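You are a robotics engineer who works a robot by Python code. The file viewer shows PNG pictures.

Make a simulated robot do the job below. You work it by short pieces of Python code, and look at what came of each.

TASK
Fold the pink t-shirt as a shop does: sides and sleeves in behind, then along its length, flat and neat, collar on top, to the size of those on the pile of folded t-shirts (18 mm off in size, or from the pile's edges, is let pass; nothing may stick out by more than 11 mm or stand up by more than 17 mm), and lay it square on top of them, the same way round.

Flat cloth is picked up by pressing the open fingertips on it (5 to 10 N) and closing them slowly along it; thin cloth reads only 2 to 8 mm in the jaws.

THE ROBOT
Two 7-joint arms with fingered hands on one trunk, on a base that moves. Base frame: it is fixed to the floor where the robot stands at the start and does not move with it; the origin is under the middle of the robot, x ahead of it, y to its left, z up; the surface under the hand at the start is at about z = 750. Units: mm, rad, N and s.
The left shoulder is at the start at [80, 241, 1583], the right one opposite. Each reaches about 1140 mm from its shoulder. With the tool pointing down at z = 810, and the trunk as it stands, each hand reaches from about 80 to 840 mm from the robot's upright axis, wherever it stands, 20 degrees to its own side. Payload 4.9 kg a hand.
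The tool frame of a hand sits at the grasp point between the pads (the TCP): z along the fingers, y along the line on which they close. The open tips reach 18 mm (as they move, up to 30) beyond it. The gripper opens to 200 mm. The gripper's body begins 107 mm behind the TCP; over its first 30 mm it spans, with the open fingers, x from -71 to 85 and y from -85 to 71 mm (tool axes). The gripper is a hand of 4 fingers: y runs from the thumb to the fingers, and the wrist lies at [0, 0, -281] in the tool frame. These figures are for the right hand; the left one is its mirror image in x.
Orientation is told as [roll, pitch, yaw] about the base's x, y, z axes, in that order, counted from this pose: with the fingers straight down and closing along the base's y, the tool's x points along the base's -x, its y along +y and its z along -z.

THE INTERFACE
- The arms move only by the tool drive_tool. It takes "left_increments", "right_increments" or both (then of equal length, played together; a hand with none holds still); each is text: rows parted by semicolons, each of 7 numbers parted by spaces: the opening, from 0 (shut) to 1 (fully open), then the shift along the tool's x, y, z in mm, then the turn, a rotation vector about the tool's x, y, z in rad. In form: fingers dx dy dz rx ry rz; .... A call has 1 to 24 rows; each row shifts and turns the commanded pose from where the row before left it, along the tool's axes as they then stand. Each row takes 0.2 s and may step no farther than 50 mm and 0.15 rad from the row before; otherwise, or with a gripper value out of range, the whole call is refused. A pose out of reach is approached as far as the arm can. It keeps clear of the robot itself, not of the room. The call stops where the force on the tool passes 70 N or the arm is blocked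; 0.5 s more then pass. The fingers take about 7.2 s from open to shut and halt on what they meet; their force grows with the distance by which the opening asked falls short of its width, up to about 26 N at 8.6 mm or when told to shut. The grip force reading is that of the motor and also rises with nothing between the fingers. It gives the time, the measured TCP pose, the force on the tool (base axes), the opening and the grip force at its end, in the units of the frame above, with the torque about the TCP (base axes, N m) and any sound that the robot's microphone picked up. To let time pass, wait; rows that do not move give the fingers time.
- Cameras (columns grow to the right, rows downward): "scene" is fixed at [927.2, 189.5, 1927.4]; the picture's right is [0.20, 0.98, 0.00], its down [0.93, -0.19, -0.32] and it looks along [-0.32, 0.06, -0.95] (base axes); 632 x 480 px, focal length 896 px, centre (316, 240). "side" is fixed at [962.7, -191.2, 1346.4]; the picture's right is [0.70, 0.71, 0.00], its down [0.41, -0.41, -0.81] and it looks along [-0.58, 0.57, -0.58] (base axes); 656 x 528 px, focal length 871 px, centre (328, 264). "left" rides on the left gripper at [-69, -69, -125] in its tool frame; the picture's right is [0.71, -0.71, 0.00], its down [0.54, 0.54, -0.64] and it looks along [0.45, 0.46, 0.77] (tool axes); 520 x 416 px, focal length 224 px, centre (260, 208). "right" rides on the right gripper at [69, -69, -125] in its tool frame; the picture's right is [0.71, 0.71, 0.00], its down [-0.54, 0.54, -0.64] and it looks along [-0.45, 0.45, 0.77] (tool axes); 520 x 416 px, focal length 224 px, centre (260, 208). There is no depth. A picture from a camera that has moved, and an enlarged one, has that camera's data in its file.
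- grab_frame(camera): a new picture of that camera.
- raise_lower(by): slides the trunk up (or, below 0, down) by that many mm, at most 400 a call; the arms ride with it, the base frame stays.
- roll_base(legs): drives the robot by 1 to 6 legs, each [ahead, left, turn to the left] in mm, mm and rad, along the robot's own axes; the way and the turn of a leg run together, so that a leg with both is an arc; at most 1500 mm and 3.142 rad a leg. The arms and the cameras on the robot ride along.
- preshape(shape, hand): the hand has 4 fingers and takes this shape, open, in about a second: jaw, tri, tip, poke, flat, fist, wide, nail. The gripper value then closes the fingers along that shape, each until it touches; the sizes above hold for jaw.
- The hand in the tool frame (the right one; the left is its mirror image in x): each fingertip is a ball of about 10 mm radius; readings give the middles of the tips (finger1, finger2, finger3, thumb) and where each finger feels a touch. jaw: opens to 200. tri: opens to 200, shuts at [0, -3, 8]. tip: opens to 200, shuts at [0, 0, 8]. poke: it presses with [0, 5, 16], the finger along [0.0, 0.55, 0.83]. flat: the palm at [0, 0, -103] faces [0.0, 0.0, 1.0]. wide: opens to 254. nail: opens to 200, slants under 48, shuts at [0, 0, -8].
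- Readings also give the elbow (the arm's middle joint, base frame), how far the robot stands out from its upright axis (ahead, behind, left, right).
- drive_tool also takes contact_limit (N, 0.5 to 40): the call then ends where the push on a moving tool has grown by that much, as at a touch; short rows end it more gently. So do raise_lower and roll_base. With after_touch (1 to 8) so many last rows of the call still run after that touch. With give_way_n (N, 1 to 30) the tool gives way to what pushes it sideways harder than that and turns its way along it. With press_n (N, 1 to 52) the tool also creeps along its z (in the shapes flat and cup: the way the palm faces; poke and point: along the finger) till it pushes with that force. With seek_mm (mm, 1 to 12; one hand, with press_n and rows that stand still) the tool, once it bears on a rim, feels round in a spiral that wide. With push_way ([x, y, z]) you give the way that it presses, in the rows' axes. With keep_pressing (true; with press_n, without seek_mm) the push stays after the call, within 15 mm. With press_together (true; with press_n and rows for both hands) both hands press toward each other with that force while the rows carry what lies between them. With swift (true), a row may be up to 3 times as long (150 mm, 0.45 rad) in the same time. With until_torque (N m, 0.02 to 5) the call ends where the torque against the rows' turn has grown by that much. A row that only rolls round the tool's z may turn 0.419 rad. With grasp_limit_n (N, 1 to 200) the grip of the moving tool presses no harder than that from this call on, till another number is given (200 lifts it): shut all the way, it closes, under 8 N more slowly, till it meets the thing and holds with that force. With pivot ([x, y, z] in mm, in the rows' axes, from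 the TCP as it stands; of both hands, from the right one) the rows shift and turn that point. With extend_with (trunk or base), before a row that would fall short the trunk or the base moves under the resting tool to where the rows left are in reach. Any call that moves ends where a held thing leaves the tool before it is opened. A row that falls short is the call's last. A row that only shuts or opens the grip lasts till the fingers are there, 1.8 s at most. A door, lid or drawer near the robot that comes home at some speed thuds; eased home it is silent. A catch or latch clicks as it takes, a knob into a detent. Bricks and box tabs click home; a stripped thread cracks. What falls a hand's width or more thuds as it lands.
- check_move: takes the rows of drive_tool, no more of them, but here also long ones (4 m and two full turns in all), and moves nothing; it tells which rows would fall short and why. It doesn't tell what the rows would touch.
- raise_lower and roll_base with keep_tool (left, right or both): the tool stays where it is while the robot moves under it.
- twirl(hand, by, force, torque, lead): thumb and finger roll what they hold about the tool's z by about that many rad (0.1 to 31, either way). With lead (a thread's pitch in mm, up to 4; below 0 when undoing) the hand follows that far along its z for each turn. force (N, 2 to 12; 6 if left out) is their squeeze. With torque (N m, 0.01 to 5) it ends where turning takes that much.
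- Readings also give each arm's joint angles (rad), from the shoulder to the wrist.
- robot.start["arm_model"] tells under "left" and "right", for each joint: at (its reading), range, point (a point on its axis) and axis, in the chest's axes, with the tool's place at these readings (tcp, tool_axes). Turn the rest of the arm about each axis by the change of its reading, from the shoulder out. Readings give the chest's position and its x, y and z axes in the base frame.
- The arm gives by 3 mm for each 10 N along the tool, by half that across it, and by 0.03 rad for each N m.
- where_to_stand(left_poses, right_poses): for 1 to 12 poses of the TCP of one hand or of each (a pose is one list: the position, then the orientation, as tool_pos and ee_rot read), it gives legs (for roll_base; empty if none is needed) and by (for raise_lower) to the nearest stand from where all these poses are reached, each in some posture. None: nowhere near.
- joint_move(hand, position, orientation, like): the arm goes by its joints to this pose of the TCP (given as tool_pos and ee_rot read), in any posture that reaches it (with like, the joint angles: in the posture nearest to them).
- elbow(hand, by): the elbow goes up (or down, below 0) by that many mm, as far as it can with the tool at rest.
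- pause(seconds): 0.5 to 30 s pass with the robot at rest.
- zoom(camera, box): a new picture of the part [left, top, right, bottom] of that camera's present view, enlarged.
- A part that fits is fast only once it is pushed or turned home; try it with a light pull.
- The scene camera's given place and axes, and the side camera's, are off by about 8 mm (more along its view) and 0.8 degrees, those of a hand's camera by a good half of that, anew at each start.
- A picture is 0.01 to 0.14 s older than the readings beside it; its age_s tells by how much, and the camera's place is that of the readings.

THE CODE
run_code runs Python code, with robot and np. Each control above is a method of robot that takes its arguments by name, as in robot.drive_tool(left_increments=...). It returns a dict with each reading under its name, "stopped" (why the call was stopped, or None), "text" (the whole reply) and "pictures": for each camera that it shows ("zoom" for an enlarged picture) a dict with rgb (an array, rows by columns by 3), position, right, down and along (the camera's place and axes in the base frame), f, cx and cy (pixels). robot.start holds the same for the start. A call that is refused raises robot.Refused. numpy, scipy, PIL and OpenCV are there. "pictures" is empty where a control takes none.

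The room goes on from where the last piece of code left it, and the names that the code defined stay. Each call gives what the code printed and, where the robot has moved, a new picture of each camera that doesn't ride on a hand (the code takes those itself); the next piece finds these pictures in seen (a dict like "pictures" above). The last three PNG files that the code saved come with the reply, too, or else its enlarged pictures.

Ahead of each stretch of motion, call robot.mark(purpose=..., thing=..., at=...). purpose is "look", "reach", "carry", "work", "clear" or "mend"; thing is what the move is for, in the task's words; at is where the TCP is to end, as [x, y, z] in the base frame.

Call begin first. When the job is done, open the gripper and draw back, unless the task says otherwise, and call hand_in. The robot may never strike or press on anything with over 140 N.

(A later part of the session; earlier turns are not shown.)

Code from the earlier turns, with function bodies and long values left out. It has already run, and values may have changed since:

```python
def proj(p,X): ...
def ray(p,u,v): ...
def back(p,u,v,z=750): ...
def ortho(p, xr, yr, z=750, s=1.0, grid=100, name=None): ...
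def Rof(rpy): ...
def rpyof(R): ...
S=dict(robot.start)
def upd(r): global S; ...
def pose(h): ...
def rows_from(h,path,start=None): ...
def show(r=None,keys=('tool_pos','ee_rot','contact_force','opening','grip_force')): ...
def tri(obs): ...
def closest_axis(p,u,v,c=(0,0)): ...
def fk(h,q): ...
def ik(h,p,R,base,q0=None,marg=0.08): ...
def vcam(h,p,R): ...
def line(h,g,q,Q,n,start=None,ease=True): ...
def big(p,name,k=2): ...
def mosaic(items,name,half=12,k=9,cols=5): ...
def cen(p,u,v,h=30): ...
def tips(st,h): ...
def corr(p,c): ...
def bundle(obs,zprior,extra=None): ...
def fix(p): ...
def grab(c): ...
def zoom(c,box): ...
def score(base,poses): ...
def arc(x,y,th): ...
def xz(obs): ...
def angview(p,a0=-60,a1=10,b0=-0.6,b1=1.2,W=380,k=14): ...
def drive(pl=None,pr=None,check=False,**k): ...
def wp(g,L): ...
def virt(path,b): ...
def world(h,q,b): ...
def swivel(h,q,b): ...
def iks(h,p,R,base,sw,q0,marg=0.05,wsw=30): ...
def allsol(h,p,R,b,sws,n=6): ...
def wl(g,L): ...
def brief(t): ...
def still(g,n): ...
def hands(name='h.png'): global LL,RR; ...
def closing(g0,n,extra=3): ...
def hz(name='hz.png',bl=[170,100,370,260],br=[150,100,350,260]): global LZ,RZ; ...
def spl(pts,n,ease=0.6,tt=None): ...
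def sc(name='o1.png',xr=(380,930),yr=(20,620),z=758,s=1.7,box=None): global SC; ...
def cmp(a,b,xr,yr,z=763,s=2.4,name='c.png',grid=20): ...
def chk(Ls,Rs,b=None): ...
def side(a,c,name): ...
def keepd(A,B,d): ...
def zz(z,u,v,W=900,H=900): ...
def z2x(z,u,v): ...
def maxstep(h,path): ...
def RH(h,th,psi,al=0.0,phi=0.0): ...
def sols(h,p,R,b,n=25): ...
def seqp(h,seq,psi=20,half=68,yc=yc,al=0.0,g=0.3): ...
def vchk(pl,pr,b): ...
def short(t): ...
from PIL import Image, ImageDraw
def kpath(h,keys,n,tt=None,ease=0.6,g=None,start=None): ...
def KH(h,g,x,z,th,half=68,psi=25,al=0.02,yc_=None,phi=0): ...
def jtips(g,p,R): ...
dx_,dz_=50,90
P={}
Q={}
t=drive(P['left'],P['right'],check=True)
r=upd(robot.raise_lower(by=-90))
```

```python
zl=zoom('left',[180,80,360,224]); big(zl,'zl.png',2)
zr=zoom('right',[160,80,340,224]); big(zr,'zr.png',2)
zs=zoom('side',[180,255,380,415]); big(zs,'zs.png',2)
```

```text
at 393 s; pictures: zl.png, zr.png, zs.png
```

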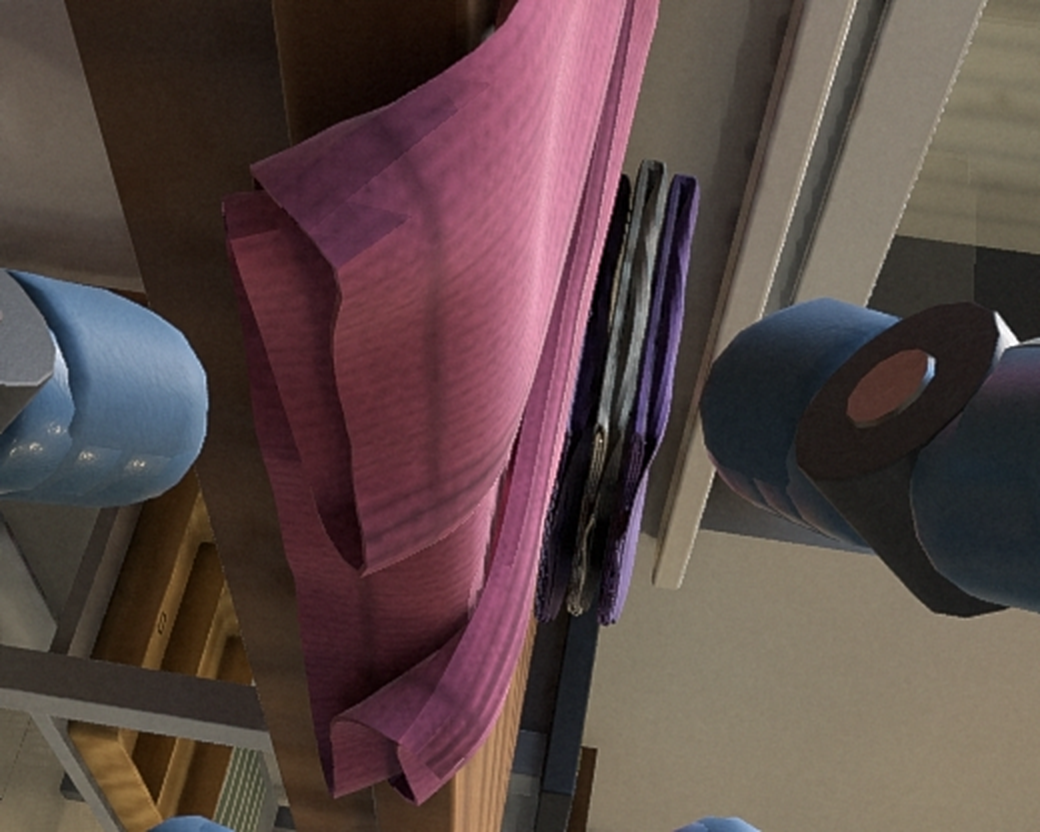

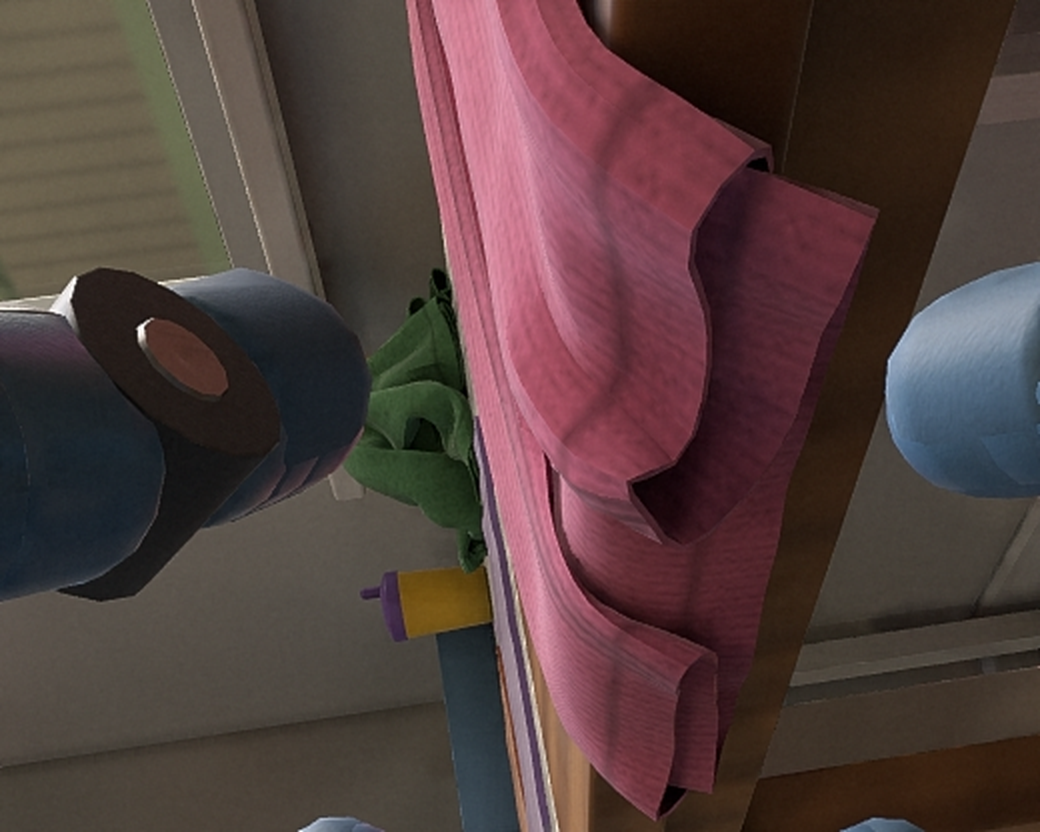

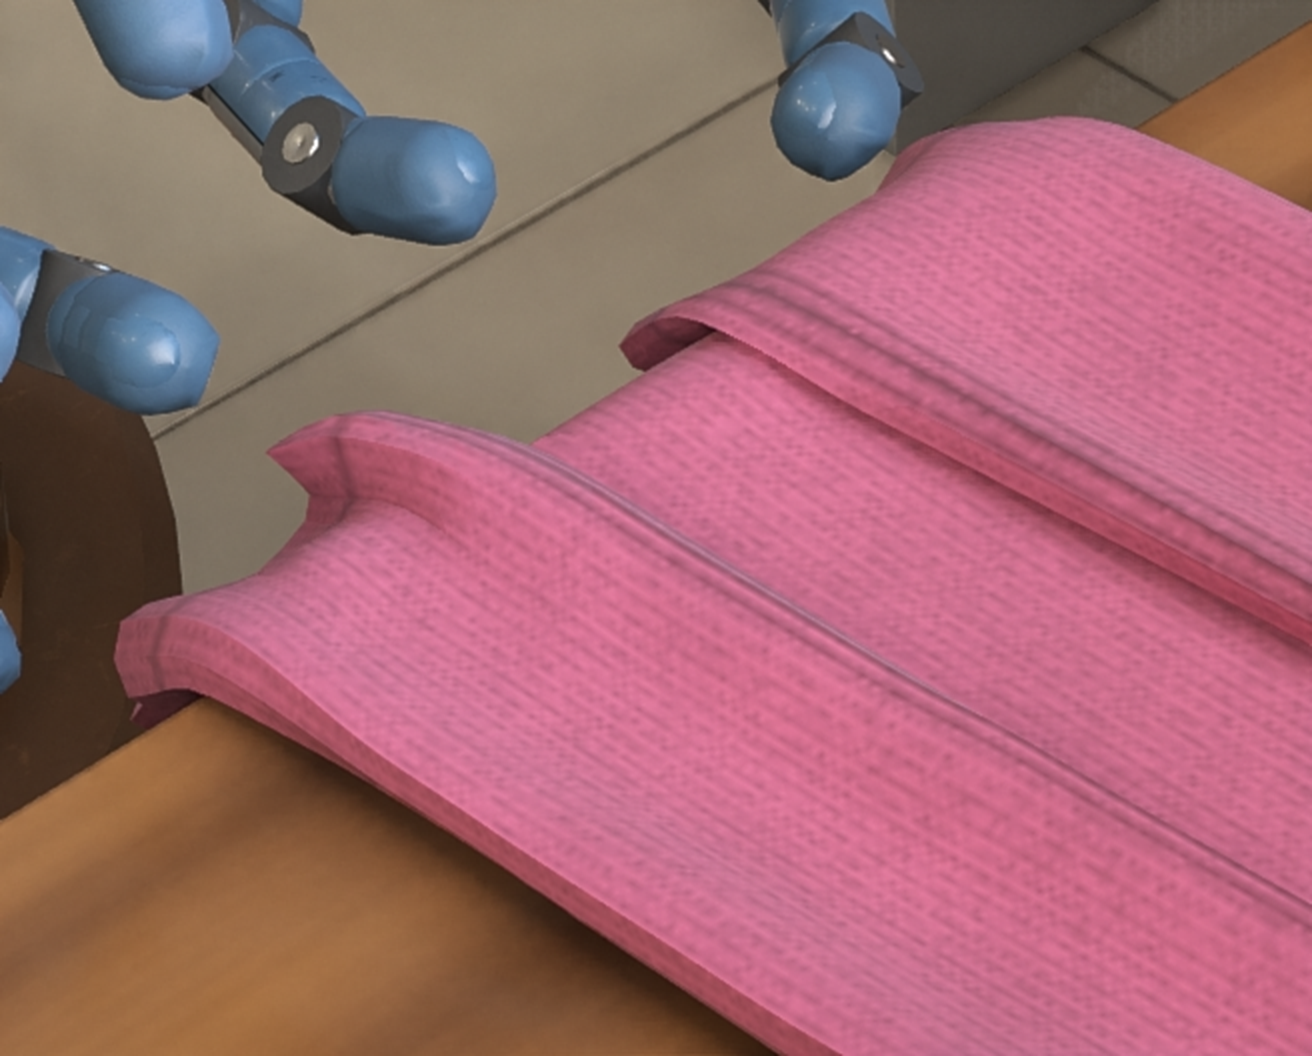

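```python
for k,L in {'R low corner':[(zl,337,797),(zr,878,211),(zs,133,722)],
            'R outer corner':[(zl,420,805),(zr,765,155)],
            'L low corner':[(zl,225,198),(zr,713,790)],
            'L outer corner':[(zl,251,167),(zr,660,820)],
            'flap2 corner':[(zl,365,575),(zr,714,660),(zs,622,345)],
            'flap1 corner':[(zl,332,725),(zr,680,543)],
            'flap1 ridge':[(zl,398,742),(zr,630,484),(zs,268,452)]}.items():
    print(k, tri([z2x(*a) for a in L]))
# table front face: intersect rays with x=417
def onx(zz,u,v,x):
    p_,uu,vv=z2x(zz,u,v); a=back(p_,uu,vv,0); c=np.array(p_['position']); dd=a-c; return np.round(c+dd*(x-c[0])/dd[0],1)
print('slab bottom',onx(zr,810,5,417),onx(zr,785,170,417),onx(zl,273,5,417),'apron bottom',onx(zr,1010,5,417),onx(zr,1010,5,450),'top',onx(zr,600,5,417))
for hh in ('left','right'): print(np.round(tips(S,hh),1).tolist())
```

```text
R low corner (array([387. , 191.5, 724. ]), [1.3, 2.9, 2.7])
R outer corner (array([390.5, 180.5, 741. ]), [4.0, 4.0])
L low corner (array([387.8, 376.5, 724.5]), [0.6, 0.6])
L outer corner (array([384.2, 386.3, 734.2]), [3.4, 3.4])
flap2 corner (array([384.4, 300.6, 736.7]), [2.5, 5.1, 3.2])
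flap1 corner (array([380.1, 249.8, 736.7]), [6.9, 6.9])
flap1 ridge (array([381. , 233.4, 749.1]), [7.0, 3.6, 5.6])
slab bottom [417.  183.4 724.5] [417.  209.2 723.8] [417.  382.7 725. ] apron bottom [417.  186.6 697.3] [450.  212.6 678.6] top [417.  180.2 751.5]
[[350.8, 382.8, 723.1], [321.9, 315.3, 727.6], [333.8, 315.3, 800.4], [363.0, 382.7, 794.4]]
[[354.8, 182.6, 722.5], [323.7, 247.5, 728.7], [335.7, 248.7, 800.7], [367.5, 182.8, 794.6]]
at 393 s; pictures: none, as the robot has not moved
```

```python
yc=284
for psi,half,th in [(4,78,0),(4,74,0),(6,76,3),(4,78,6)]:
    P={}
    for hh in ('left','right'):
        kk=[KH(hh,0.45,360,747,th,half,psi+6,0.0),KH(hh,0.45,399,746,th,half,psi,0.0),KH(hh,0.45,394,758,th,half,psi,0.0),KH(hh,0.42,393.5,762,th,half,psi,0.0)]
        P[hh]=kpath(hh,kk,14,[0,0.4,0.7,0.9,1],ease=0.4,g=0.42)
    t=drive(P['left'],P['right'],check=True)
    print(psi,half,th,short(t))
    print(np.round(jtips(*P['left'][-1]),1).tolist(), np.round(jtips(*P['right'][-1]),1).tolist())
```

```text
4 78 0 every row is in reach
[[398.9, 324.8, 798.8], [398.9, 324.8, 725.2], [404.0, 398.1, 725.2], [404.0, 398.1, 798.8]] [[404.0, 169.9, 725.2], [398.9, 243.2, 725.2], [398.9, 243.2, 798.8], [404.0, 169.9, 798.8]]
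4 74 0 every row is in reach
[[398.9, 320.8, 798.8], [398.9, 320.8, 725.2], [404.0, 394.1, 725.2], [404.0, 394.1, 798.8]] [[404.0, 173.9, 725.2], [398.9, 247.2, 725.2], [398.9, 247.2, 798.8], [404.0, 173.9, 798.8]]
6 76 3 every row is in reach
[[399.5, 322.6, 798.5], [395.7, 322.6, 725.1], [403.4, 395.7, 724.7], [407.2, 395.7, 798.1]] [[403.4, 172.3, 724.7], [395.7, 245.4, 725.1], [399.5, 245.4, 798.5], [407.2, 172.3, 798.1]]
4 78 6 every row is in reach
[[402.7, 324.8, 798.0], [395.0, 324.8, 724.9], [400.1, 398.1, 724.3], [407.8, 398.1, 797.5]] [[400.1, 169.9, 724.3], [395.0, 243.2, 724.9], [402.7, 243.2, 798.0], [407.8, 169.9, 797.5]]
at 393 s; pictures: scene, side
```

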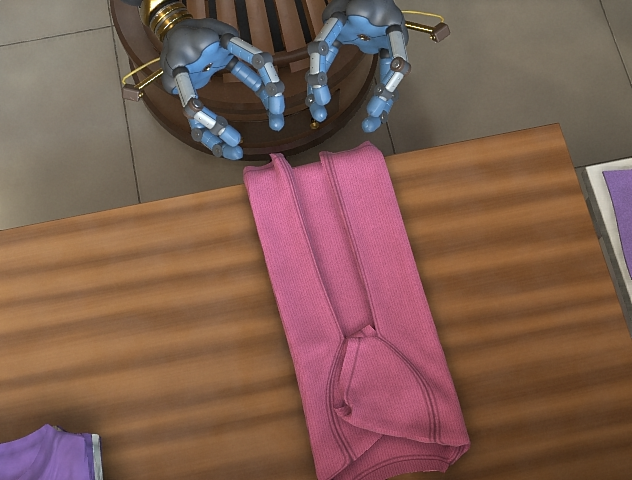

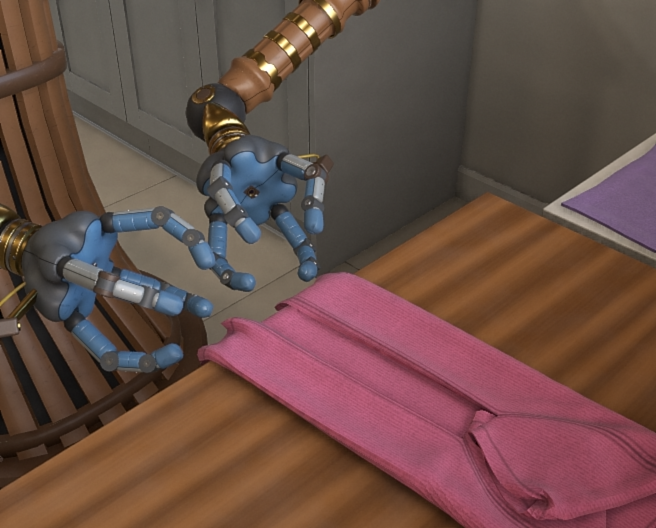

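```python
zc=zoom('scene',[200,0,400,150]); big(zc,'zc.png',2)
zs=zoom('side',[90,130,330,322]); big(zs,'zs.png',2)
```

```text
at 393 s; pictures: zc.png, zs.png
```

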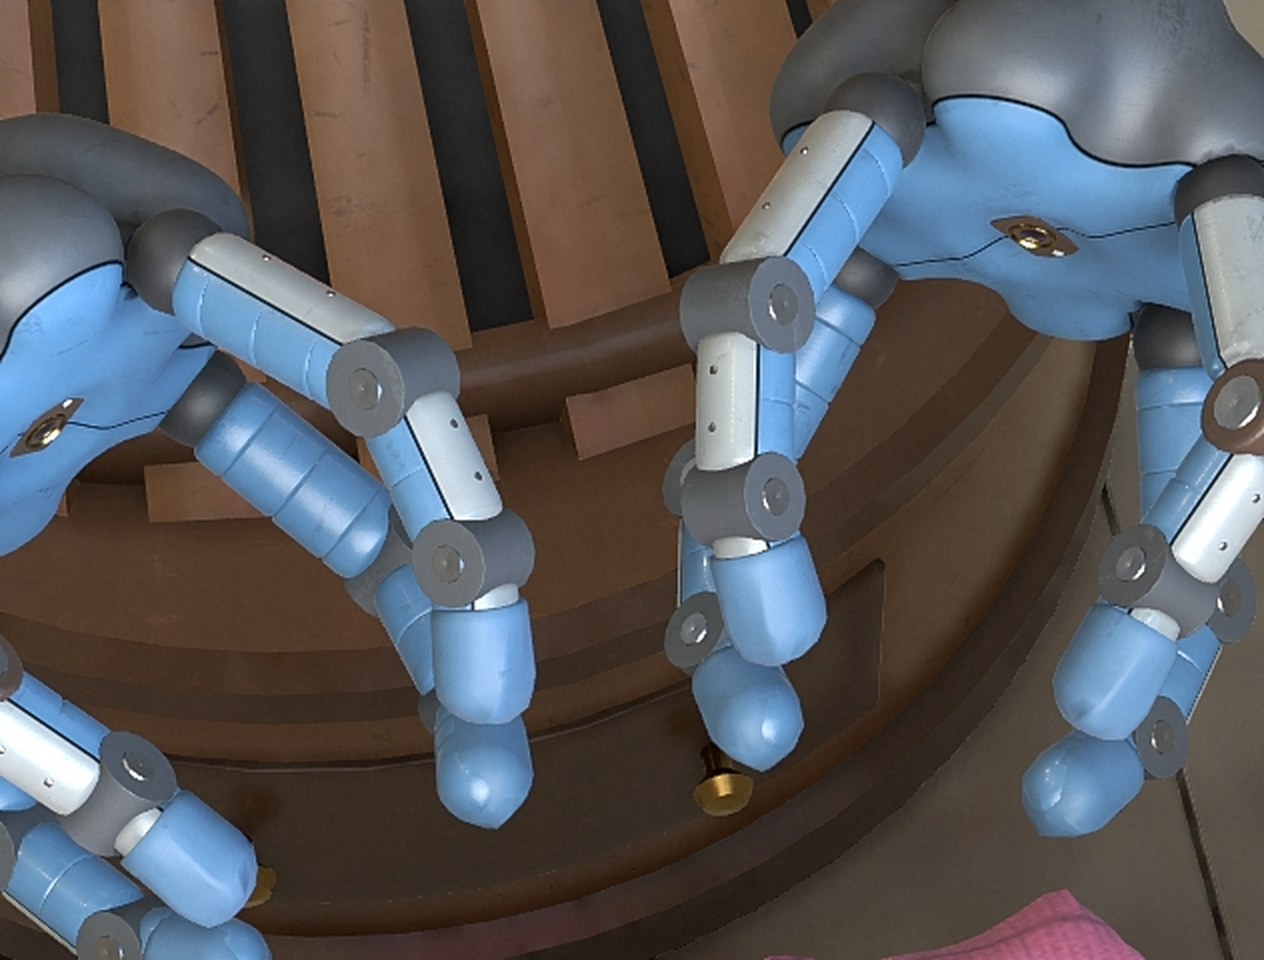

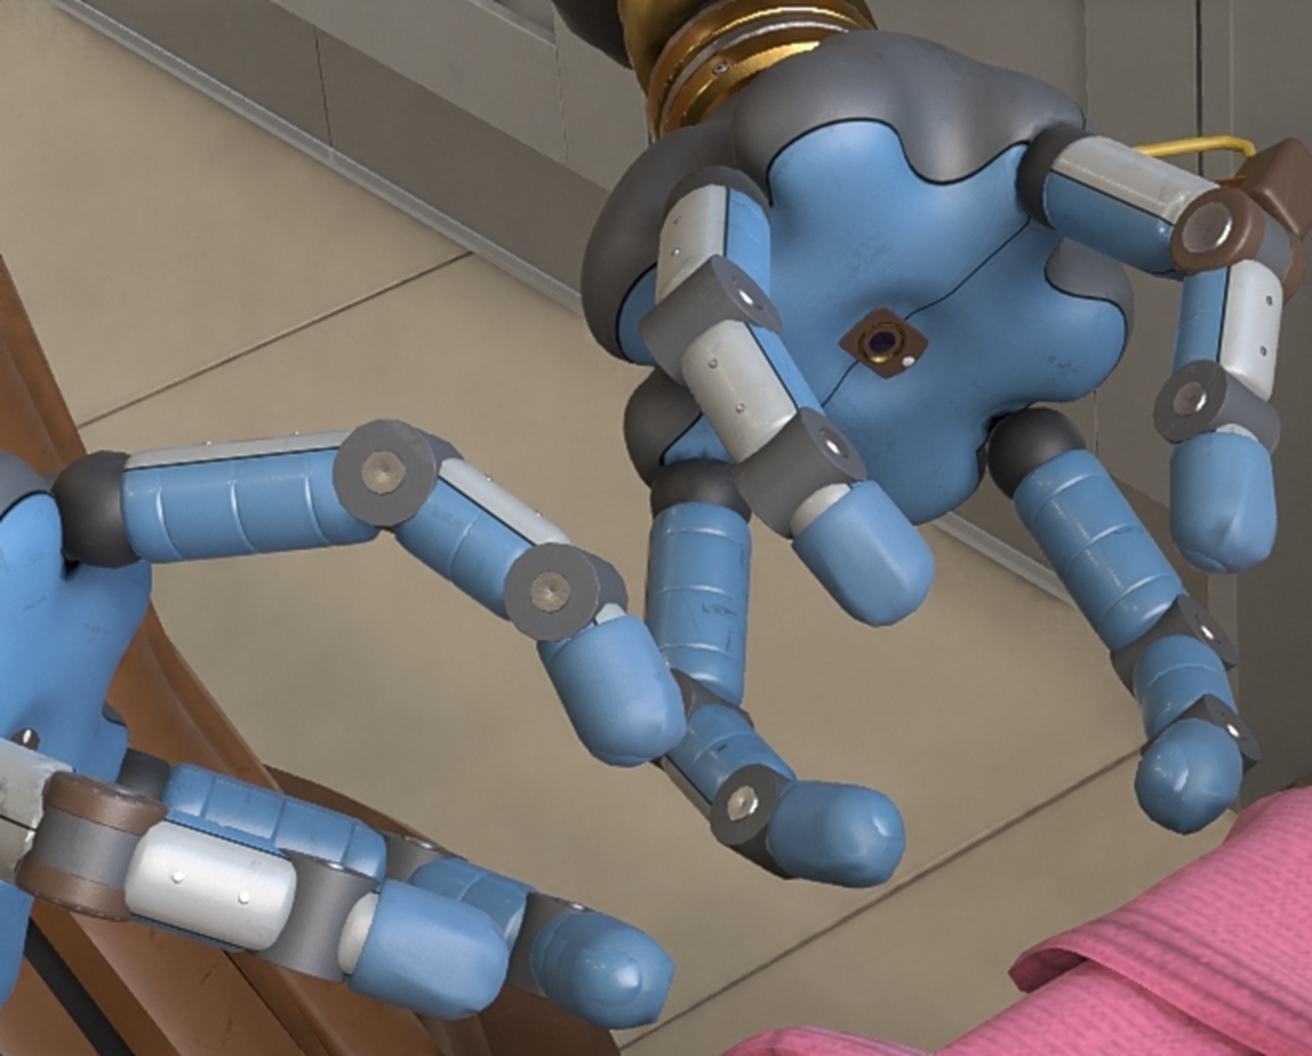

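```python
def intool(h,X):
    p_,R_=pose(h); return np.round(R_.T@(X-p_),1)
for nm,h_,L in [('R mid','right',[(zc,366,388),(zs,382,472)]),('R dist','right',[(zc,448,563),(zs,549,591)]),('R base','right',[(zc,180,262),(zs,105,508)]),('L mid','left',[(zc,784,302),(zs,745,295)]),('L dist','left',[(zc,776,496),(zs,832,443)]),('R tipc','right',[(zc,483,675),(zs,628,705)])]:
    X,e=tri([z2x(*a) for a in L]); print(nm,X,e,intool(h_,X))
```

```text
R mid [282.4 234.2 844.8] [0.3, 0.3] [-86.  -15.5 -52.4]
R dist [319.7 244.5 829.9] [0.4, 0.4] [-74.6 -15.3 -12.5]
R base [233.8 200.4 829.5] [0.3, 0.3] [ -62.    -6.2 -107.8]
L mid [280.  327.2 844.8] [0.4, 0.4] [ 86.1 -14.  -52.2]
L dist [318.1 317.4 830.3] [0.3, 0.3] [ 75.4 -13.9 -11.7]
R tipc [337.3 247.9 810. ] [0.2, 0.2] [-58.6  -7.8   7.6]
at 393 s; pictures: none, as the robot has not moved
```

```python
def overlay(pp,name,k=2,extra=[]):
    pf=fix(pp); im=Image.fromarray(pp['rgb']).resize((pp['rgb'].shape[1]*k,pp['rgb'].shape[0]*k),Image.LANCZOS); dr=ImageDraw.Draw(im)
    for hh in ('left','right'):
        for T in tips(S,hh):
            uv,dep=proj(pf,T)
            if dep>5:
                rr=pf['f']*10/dep*k; u_,v_=uv*k
                dr.ellipse([u_-rr,v_-rr,u_+rr,v_+rr],outline=(255,255,0))
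    for X in extra:
        uv,dep=proj(pf,np.array(X,float))
        if dep>5: u_,v_=uv*k; dr.ellipse([u_-2,v_-2,u_+2,v_+2],fill=(0,255,0))
    im.save(name); return im
ex=[(417,y_,z_) for y_ in range(0,640,10) for z_ in (750,722)]
a_=overlay(grab('left'),'ovl.png',2,ex); b_=overlay(grab('right'),'ovr.png',2,ex)
c_=overlay(zs,'ovs.png',2,ex)
```

```text
at 393 s; pictures: ovl.png, ovr.png, ovs.png
```

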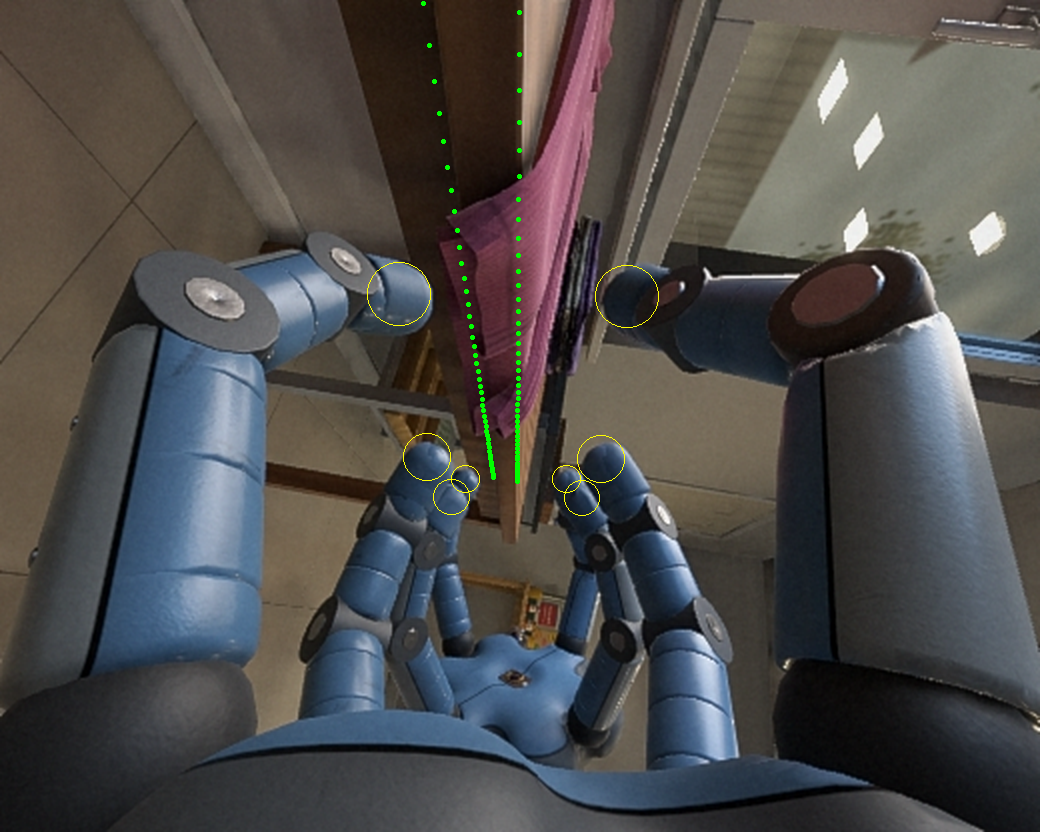

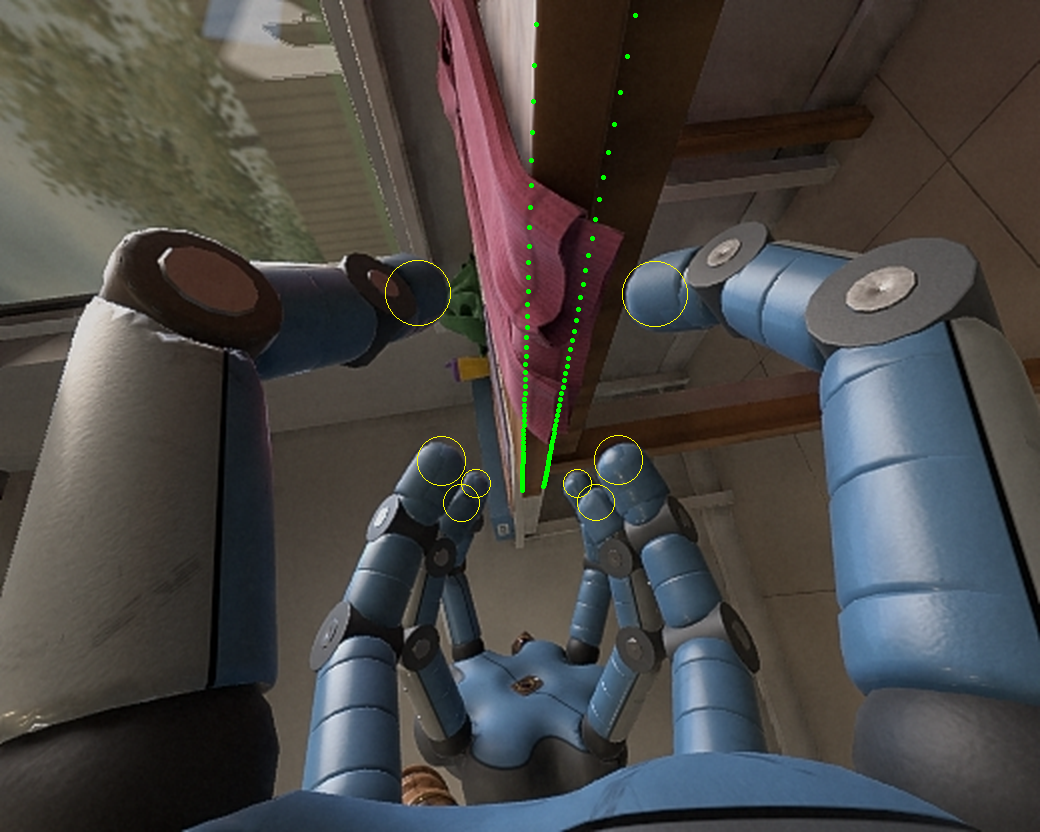

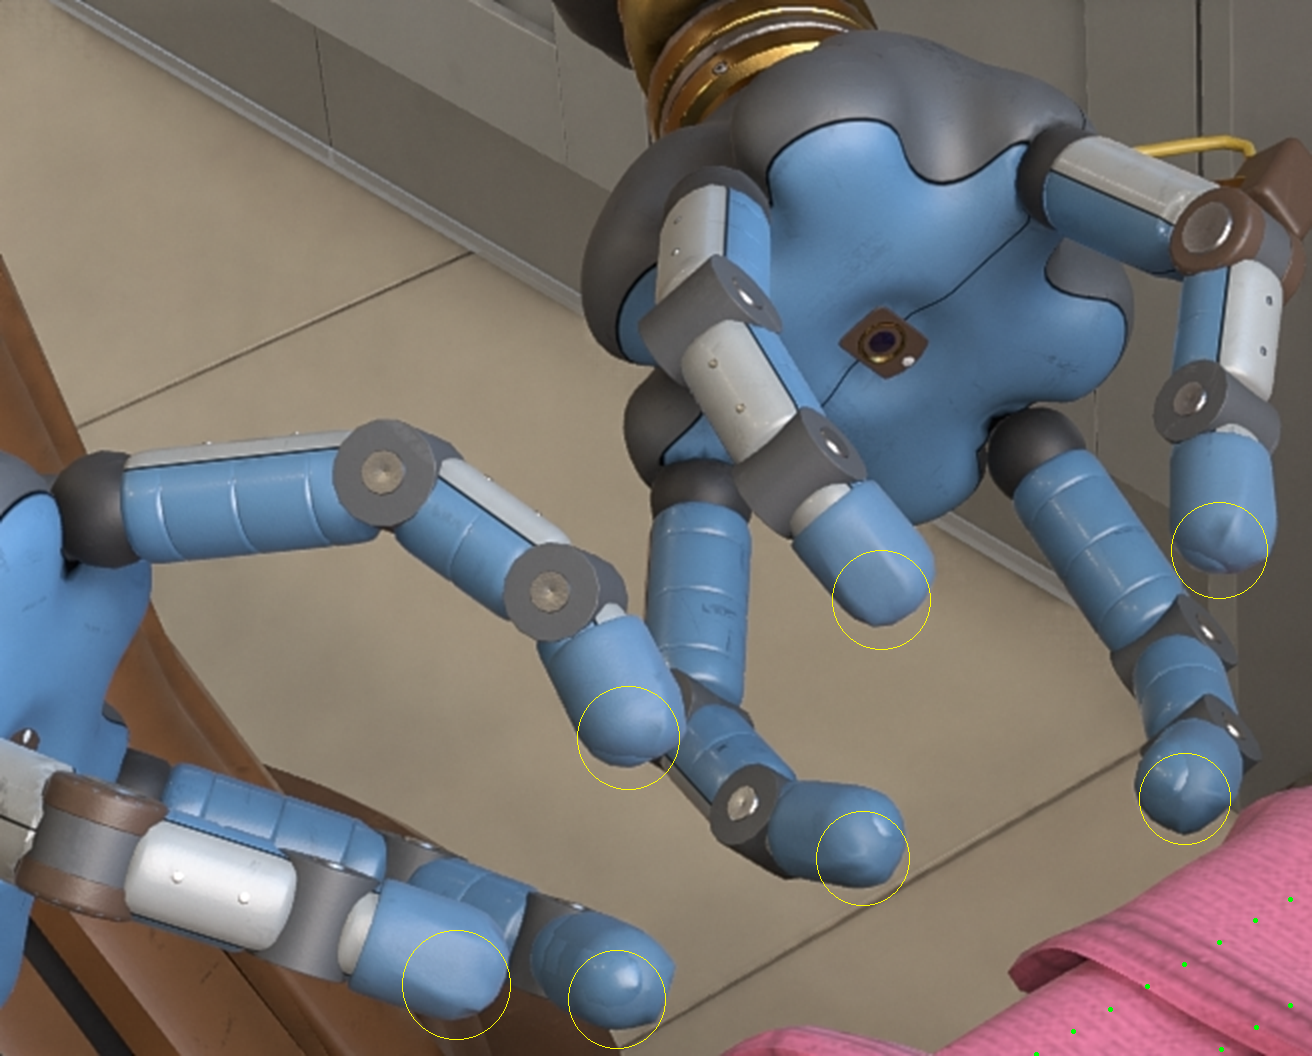

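```python
robot.mark(purpose='reach',thing='pink t-shirt hem',at=[394,284,757])
yc=284
P={}
for hh in ('left','right'):
    kk=[KH(hh,0.46,358,746,2,76,12,0.0),KH(hh,0.46,398,745,0,76,4,0.0),KH(hh,0.45,394.5,754,0,76,4,0.0),KH(hh,0.38,393.5,758,0,76,4,0.0)]
    P[hh]=kpath(hh,kk,15,[0,0.35,0.65,0.83,1],ease=0.3,g=0.42)
print(short(drive(P['left'],P['right'],check=True)), maxstep('left',P['left']))
r=drive(P['left'],P['right']); show()
for hh in ('left','right'): print(np.round(tips(S,hh),1).tolist())
hands('h.png'); hz()
```

```text
every row is in reach [13.413  0.052]
t 396.7 stopped None base [-243.3, 281.3, 0.007] chest [-240.6, 276.4, 1239.0]
left tool_pos=[393.4, 359.9, 757.5] ee_rot=[-1.564, 0.785, 1.504] contact_force=[4.3, -1.1, -1.2] opening=77.5 grip_force=0.0
right tool_pos=[393.5, 207.4, 757.3] ee_rot=[-1.569, -0.787, 1.639] contact_force=[-3.8, 1.8, 0.9] opening=74.9 grip_force=0.1
[[403.9, 393.0, 723.8], [398.8, 325.2, 723.6], [399.5, 326.1, 790.5], [404.3, 393.2, 791.2]]
[[403.3, 175.1, 724.0], [399.5, 242.1, 723.0], [399.3, 241.2, 791.1], [404.2, 173.9, 790.8]]
at 397 s; pictures: scene, side, h.png, hz.png
```

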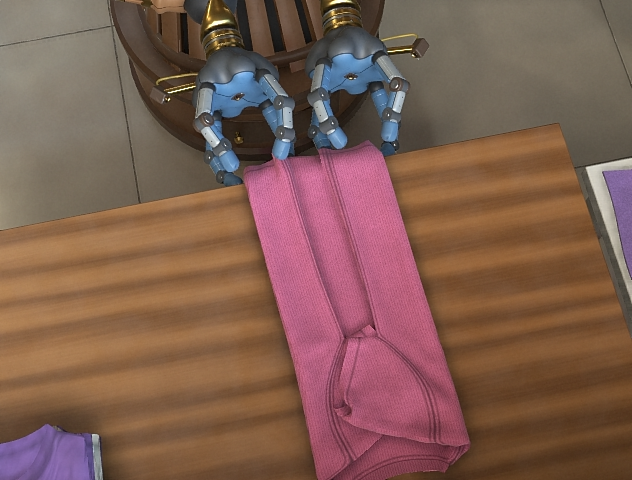

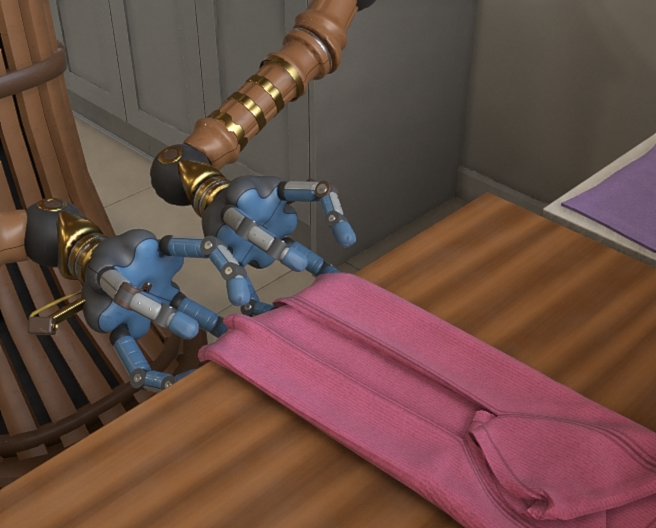

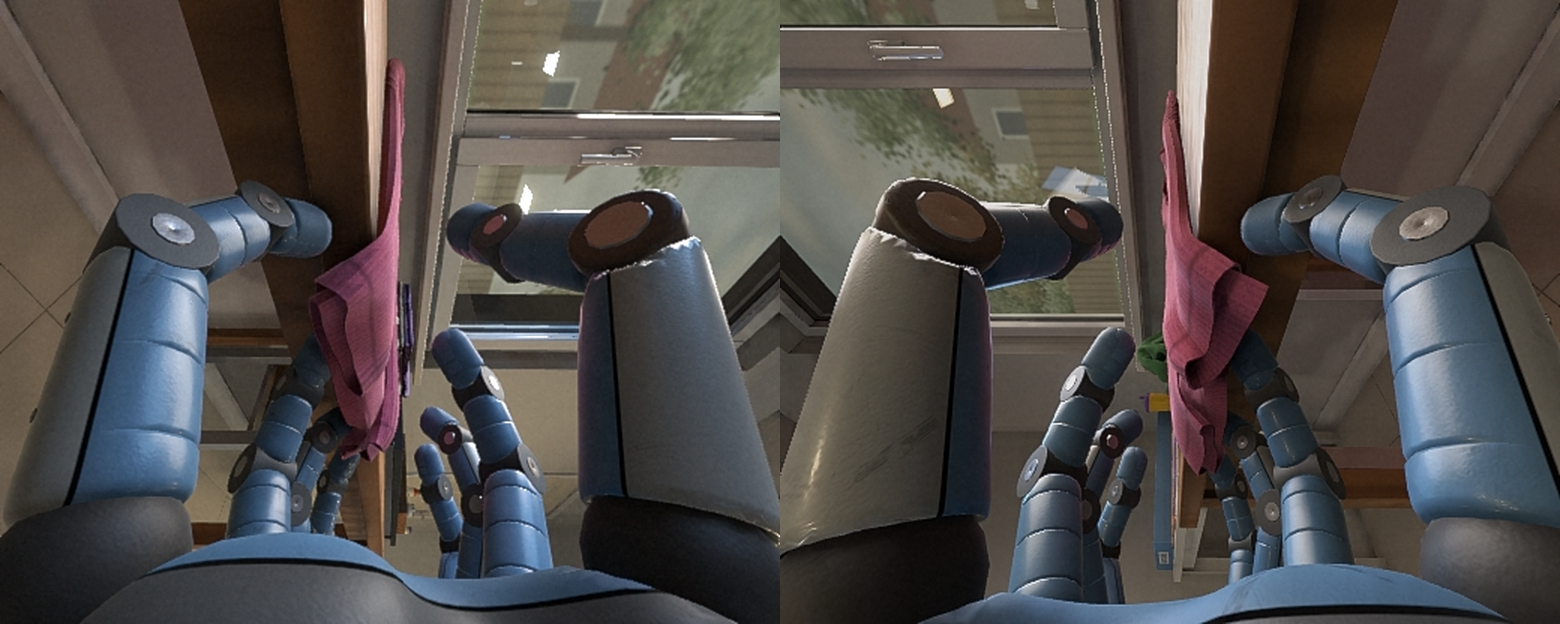

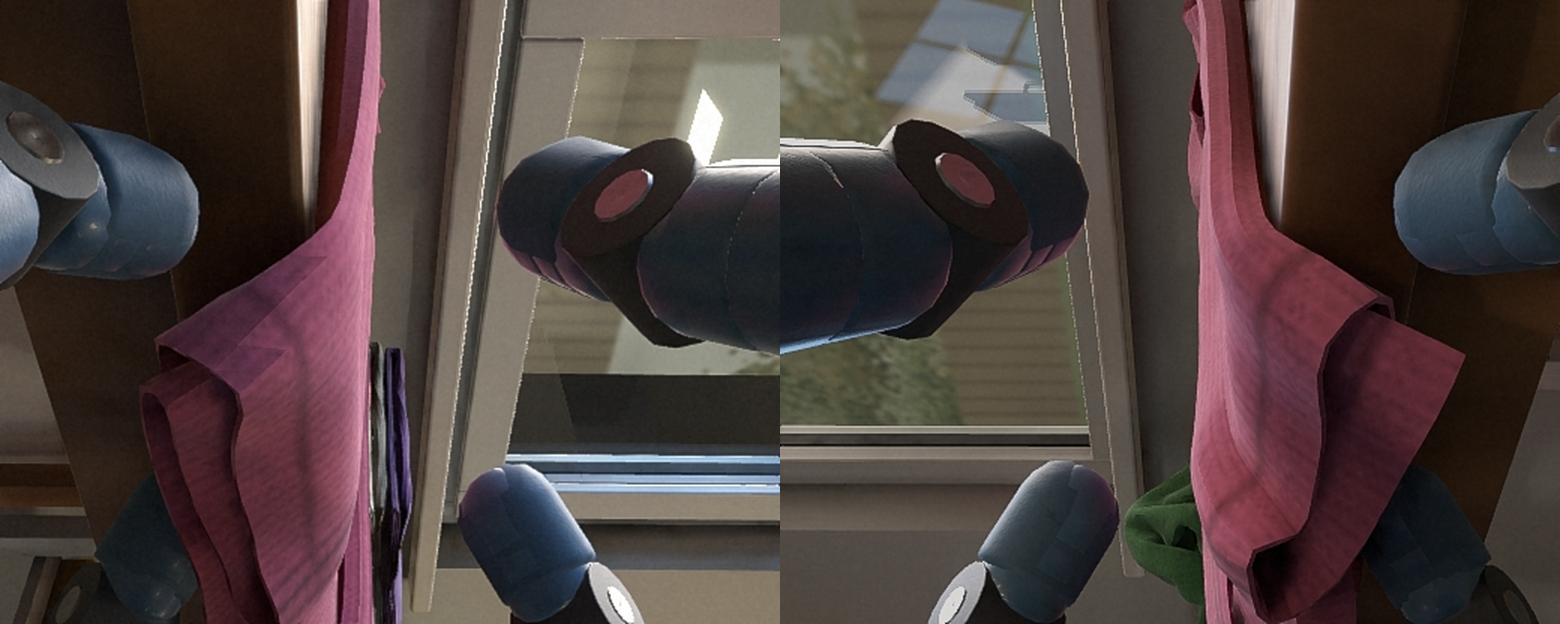

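```python
P={}
for hh in ('left','right'):
    kk=[KH(hh,0.15,394.5,757,0,70,6,0.0),KH(hh,0.0,394.5,757,0,69.5,6,0.0)]
    P[hh]=kpath(hh,kk,14,[0,0.62,1],ease=0.0,g=0.38)
    P[hh]+= [P[hh][-1]]*3
r=drive(P['left'],P['right'],grasp_limit_n=20); show()
for hh in ('left','right'): print(np.round(tips(S,hh),1).tolist(), r.get(hh+'_touch'))
hands('h.png'); hz()
zs=zoom('side',[160,235,360,395]); big(zs,'zs.png',2)
```

```text
t 401.3 stopped None base [-243.3, 281.3, 0.007] chest [-240.5, 276.5, 1239.0]
left tool_pos=[395.3, 353.8, 757.1] ee_rot=[-1.579, 0.789, 1.462] contact_force=[2.9, -1.9, 0.0] opening=25.5 grip_force=20.6
right tool_pos=[394.4, 214.7, 757.3] ee_rot=[-1.578, -0.784, 1.677] contact_force=[-3.8, 0.7, -0.4] opening=22.0 grip_force=19.7
[[399.2, 362.6, 746.9], [396.9, 343.9, 748.5], [397.1, 348.0, 767.5], [400.0, 364.2, 768.3]] None
[[398.6, 204.3, 748.3], [397.2, 224.5, 747.0], [396.6, 221.5, 767.1], [400.0, 205.3, 767.2]] None
at 401 s; pictures: scene, side, h.png, hz.png, zs.png
```

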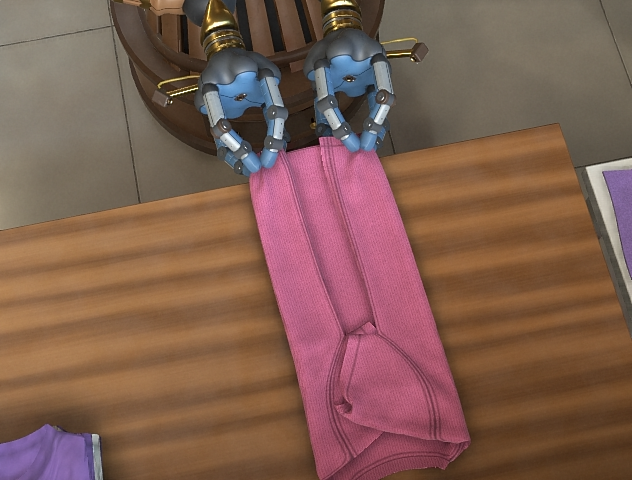

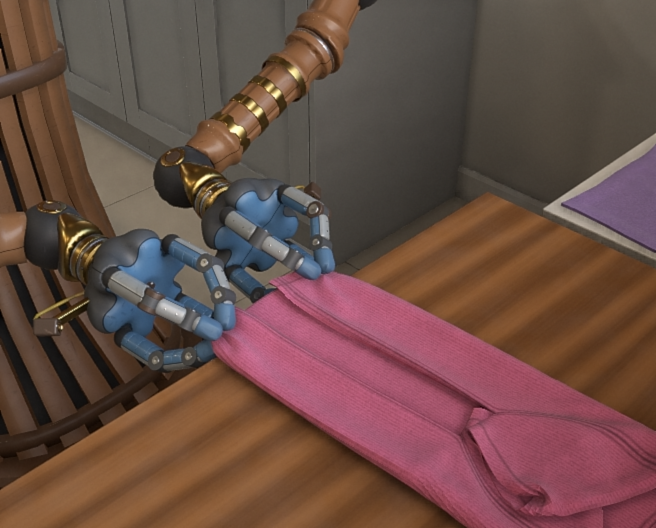

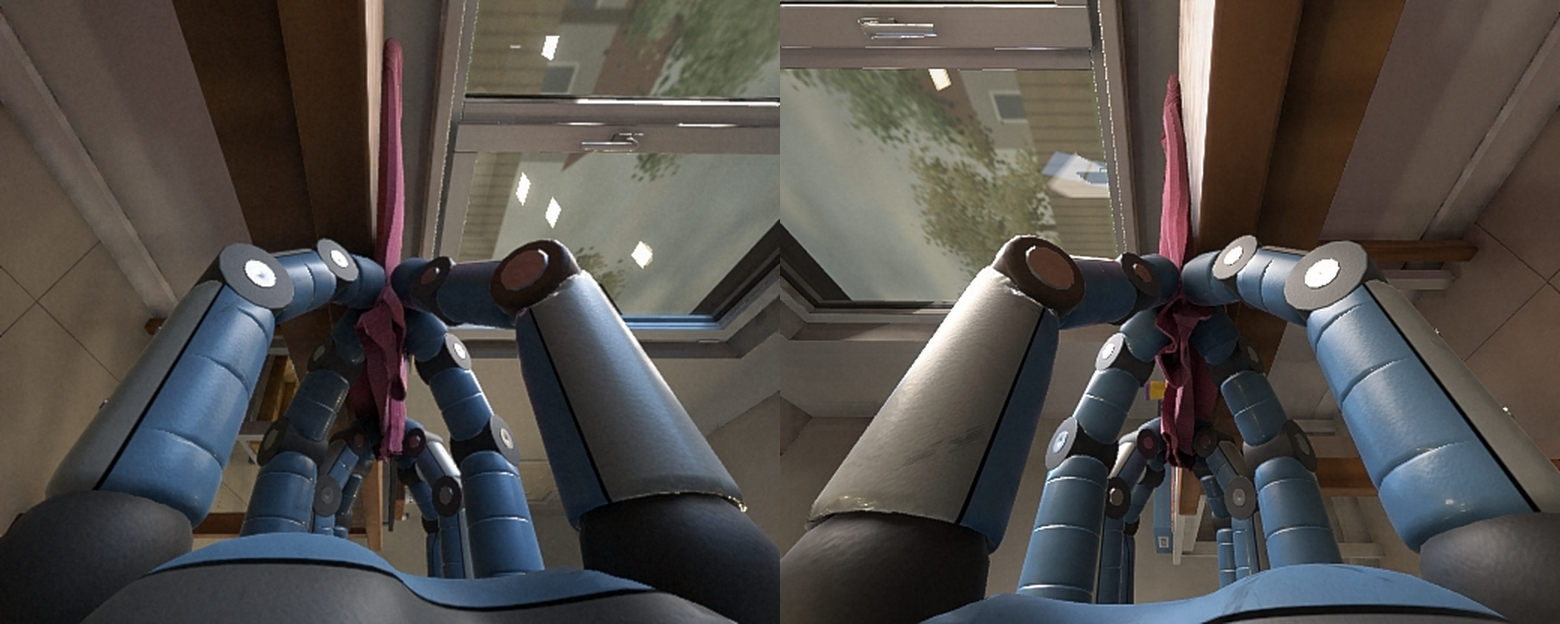

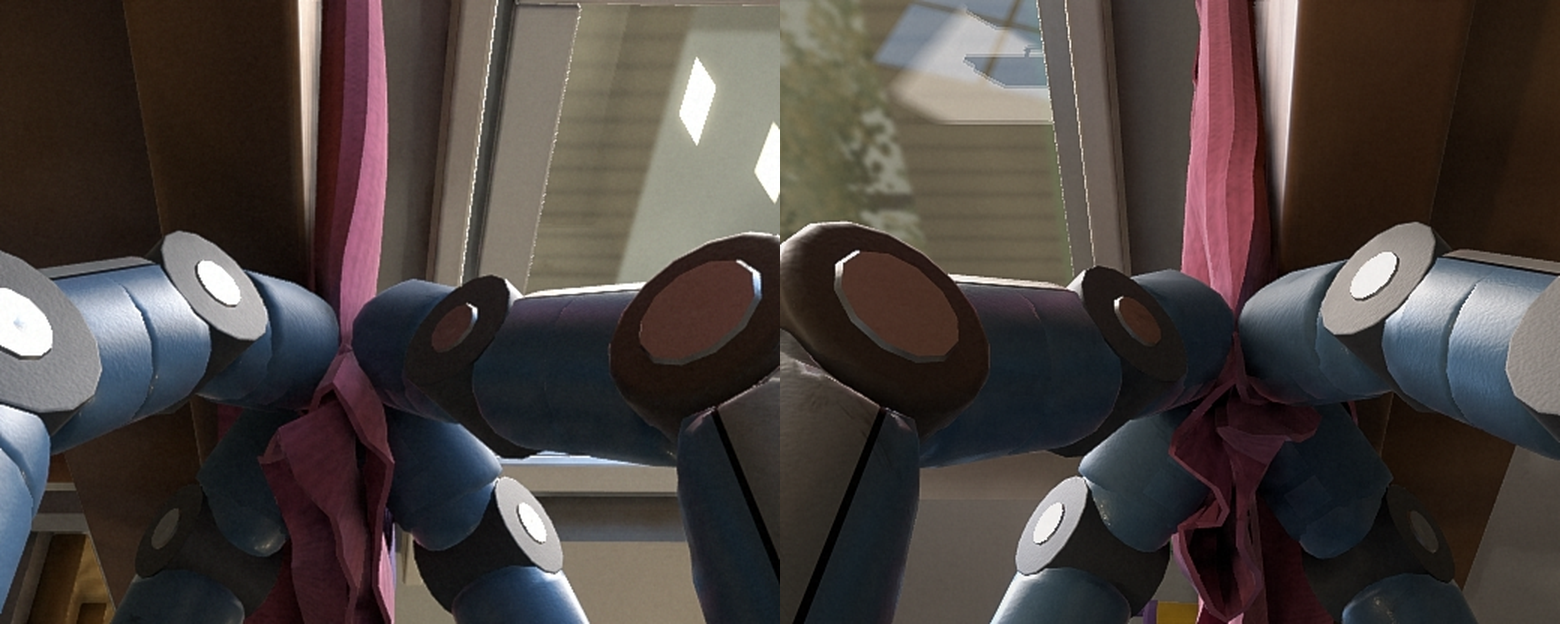

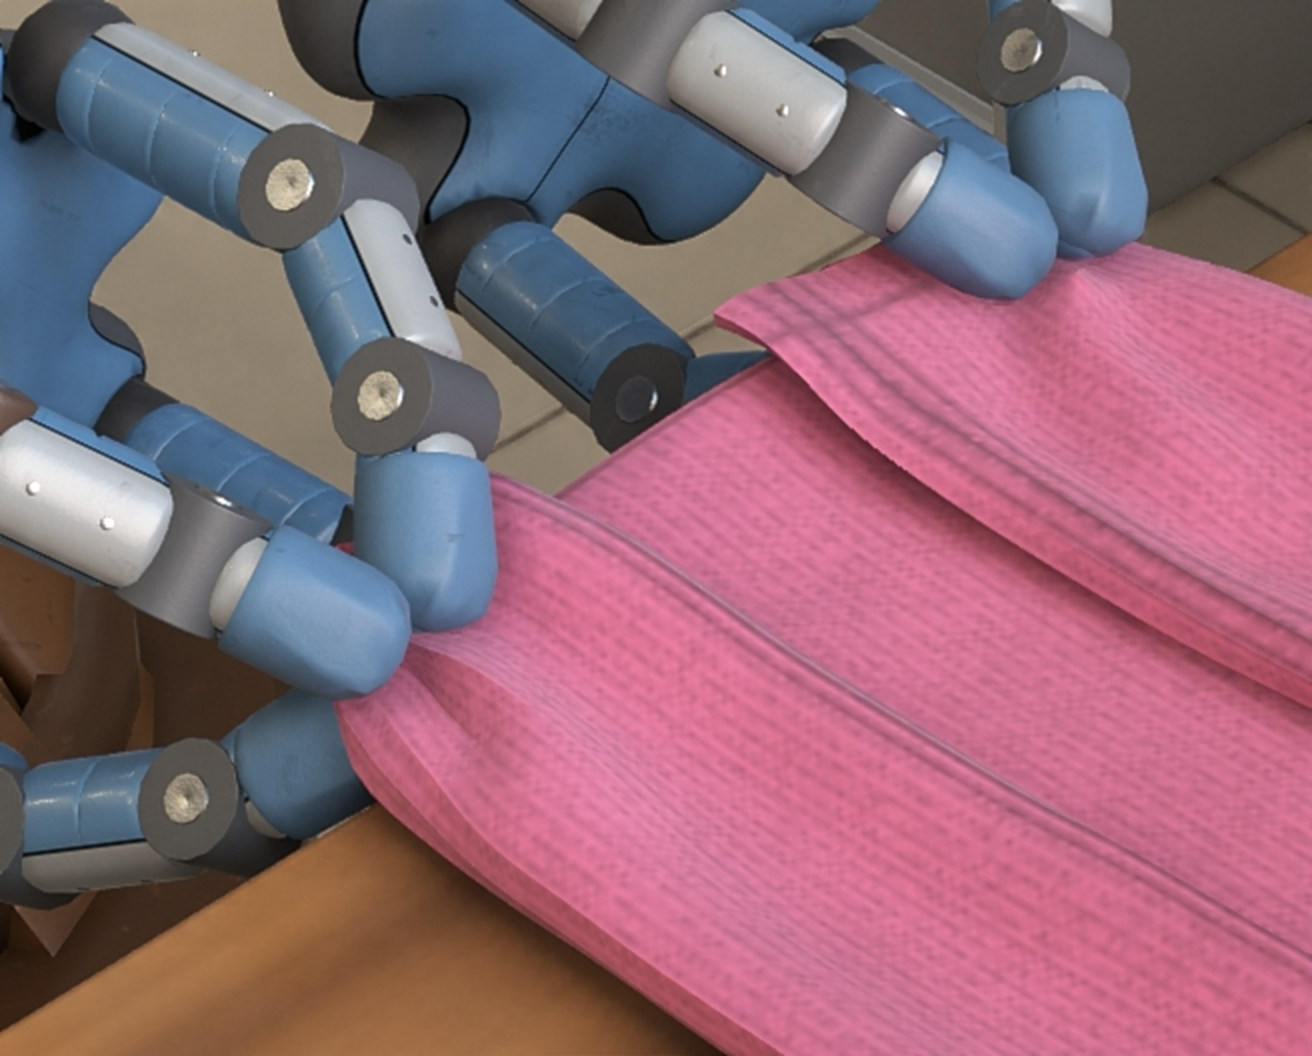

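```python
robot.mark(purpose='work',thing='pink t-shirt (fold along its length)',at=[355,286,972])
P={}
for hh in ('left','right'):
    kk=[KH(hh,0,385,790,12,71,8,0.0),KH(hh,0,366,880,40,73,10,0.0,yc_=285),KH(hh,0,355,972,62,73,10,0.0,yc_=286)]
    P[hh]=kpath(hh,kk,20,[0,0.2,0.6,1],ease=0.6,g=0.0)
t=drive(P['left'],P['right'],check=True); print(short(t), maxstep('left',P['left']))
if 'every row' in t:
    r=drive(P['left'],P['right']); show()
    hands('h.png')
    sc('cur.png',(340,900),(100,500),758,2.0)
```

```text
every row is in reach [15.704  0.079]
t 405.9 stopped None base [-243.3, 281.3, 0.007] chest [-239.2, 276.6, 1239.6]
left tool_pos=[354.3, 358.4, 971.5] ee_rot=[-0.25, 0.456, 2.255] contact_force=[0.7, -0.2, -1.8] opening=24.9 grip_force=20.0
right tool_pos=[356.4, 213.3, 972.0] ee_rot=[-0.25, -0.457, 0.894] contact_force=[-2.5, 0.4, -1.3] opening=21.9 grip_force=19.9
at 406 s; pictures: scene, side, h.png, cur.png
```

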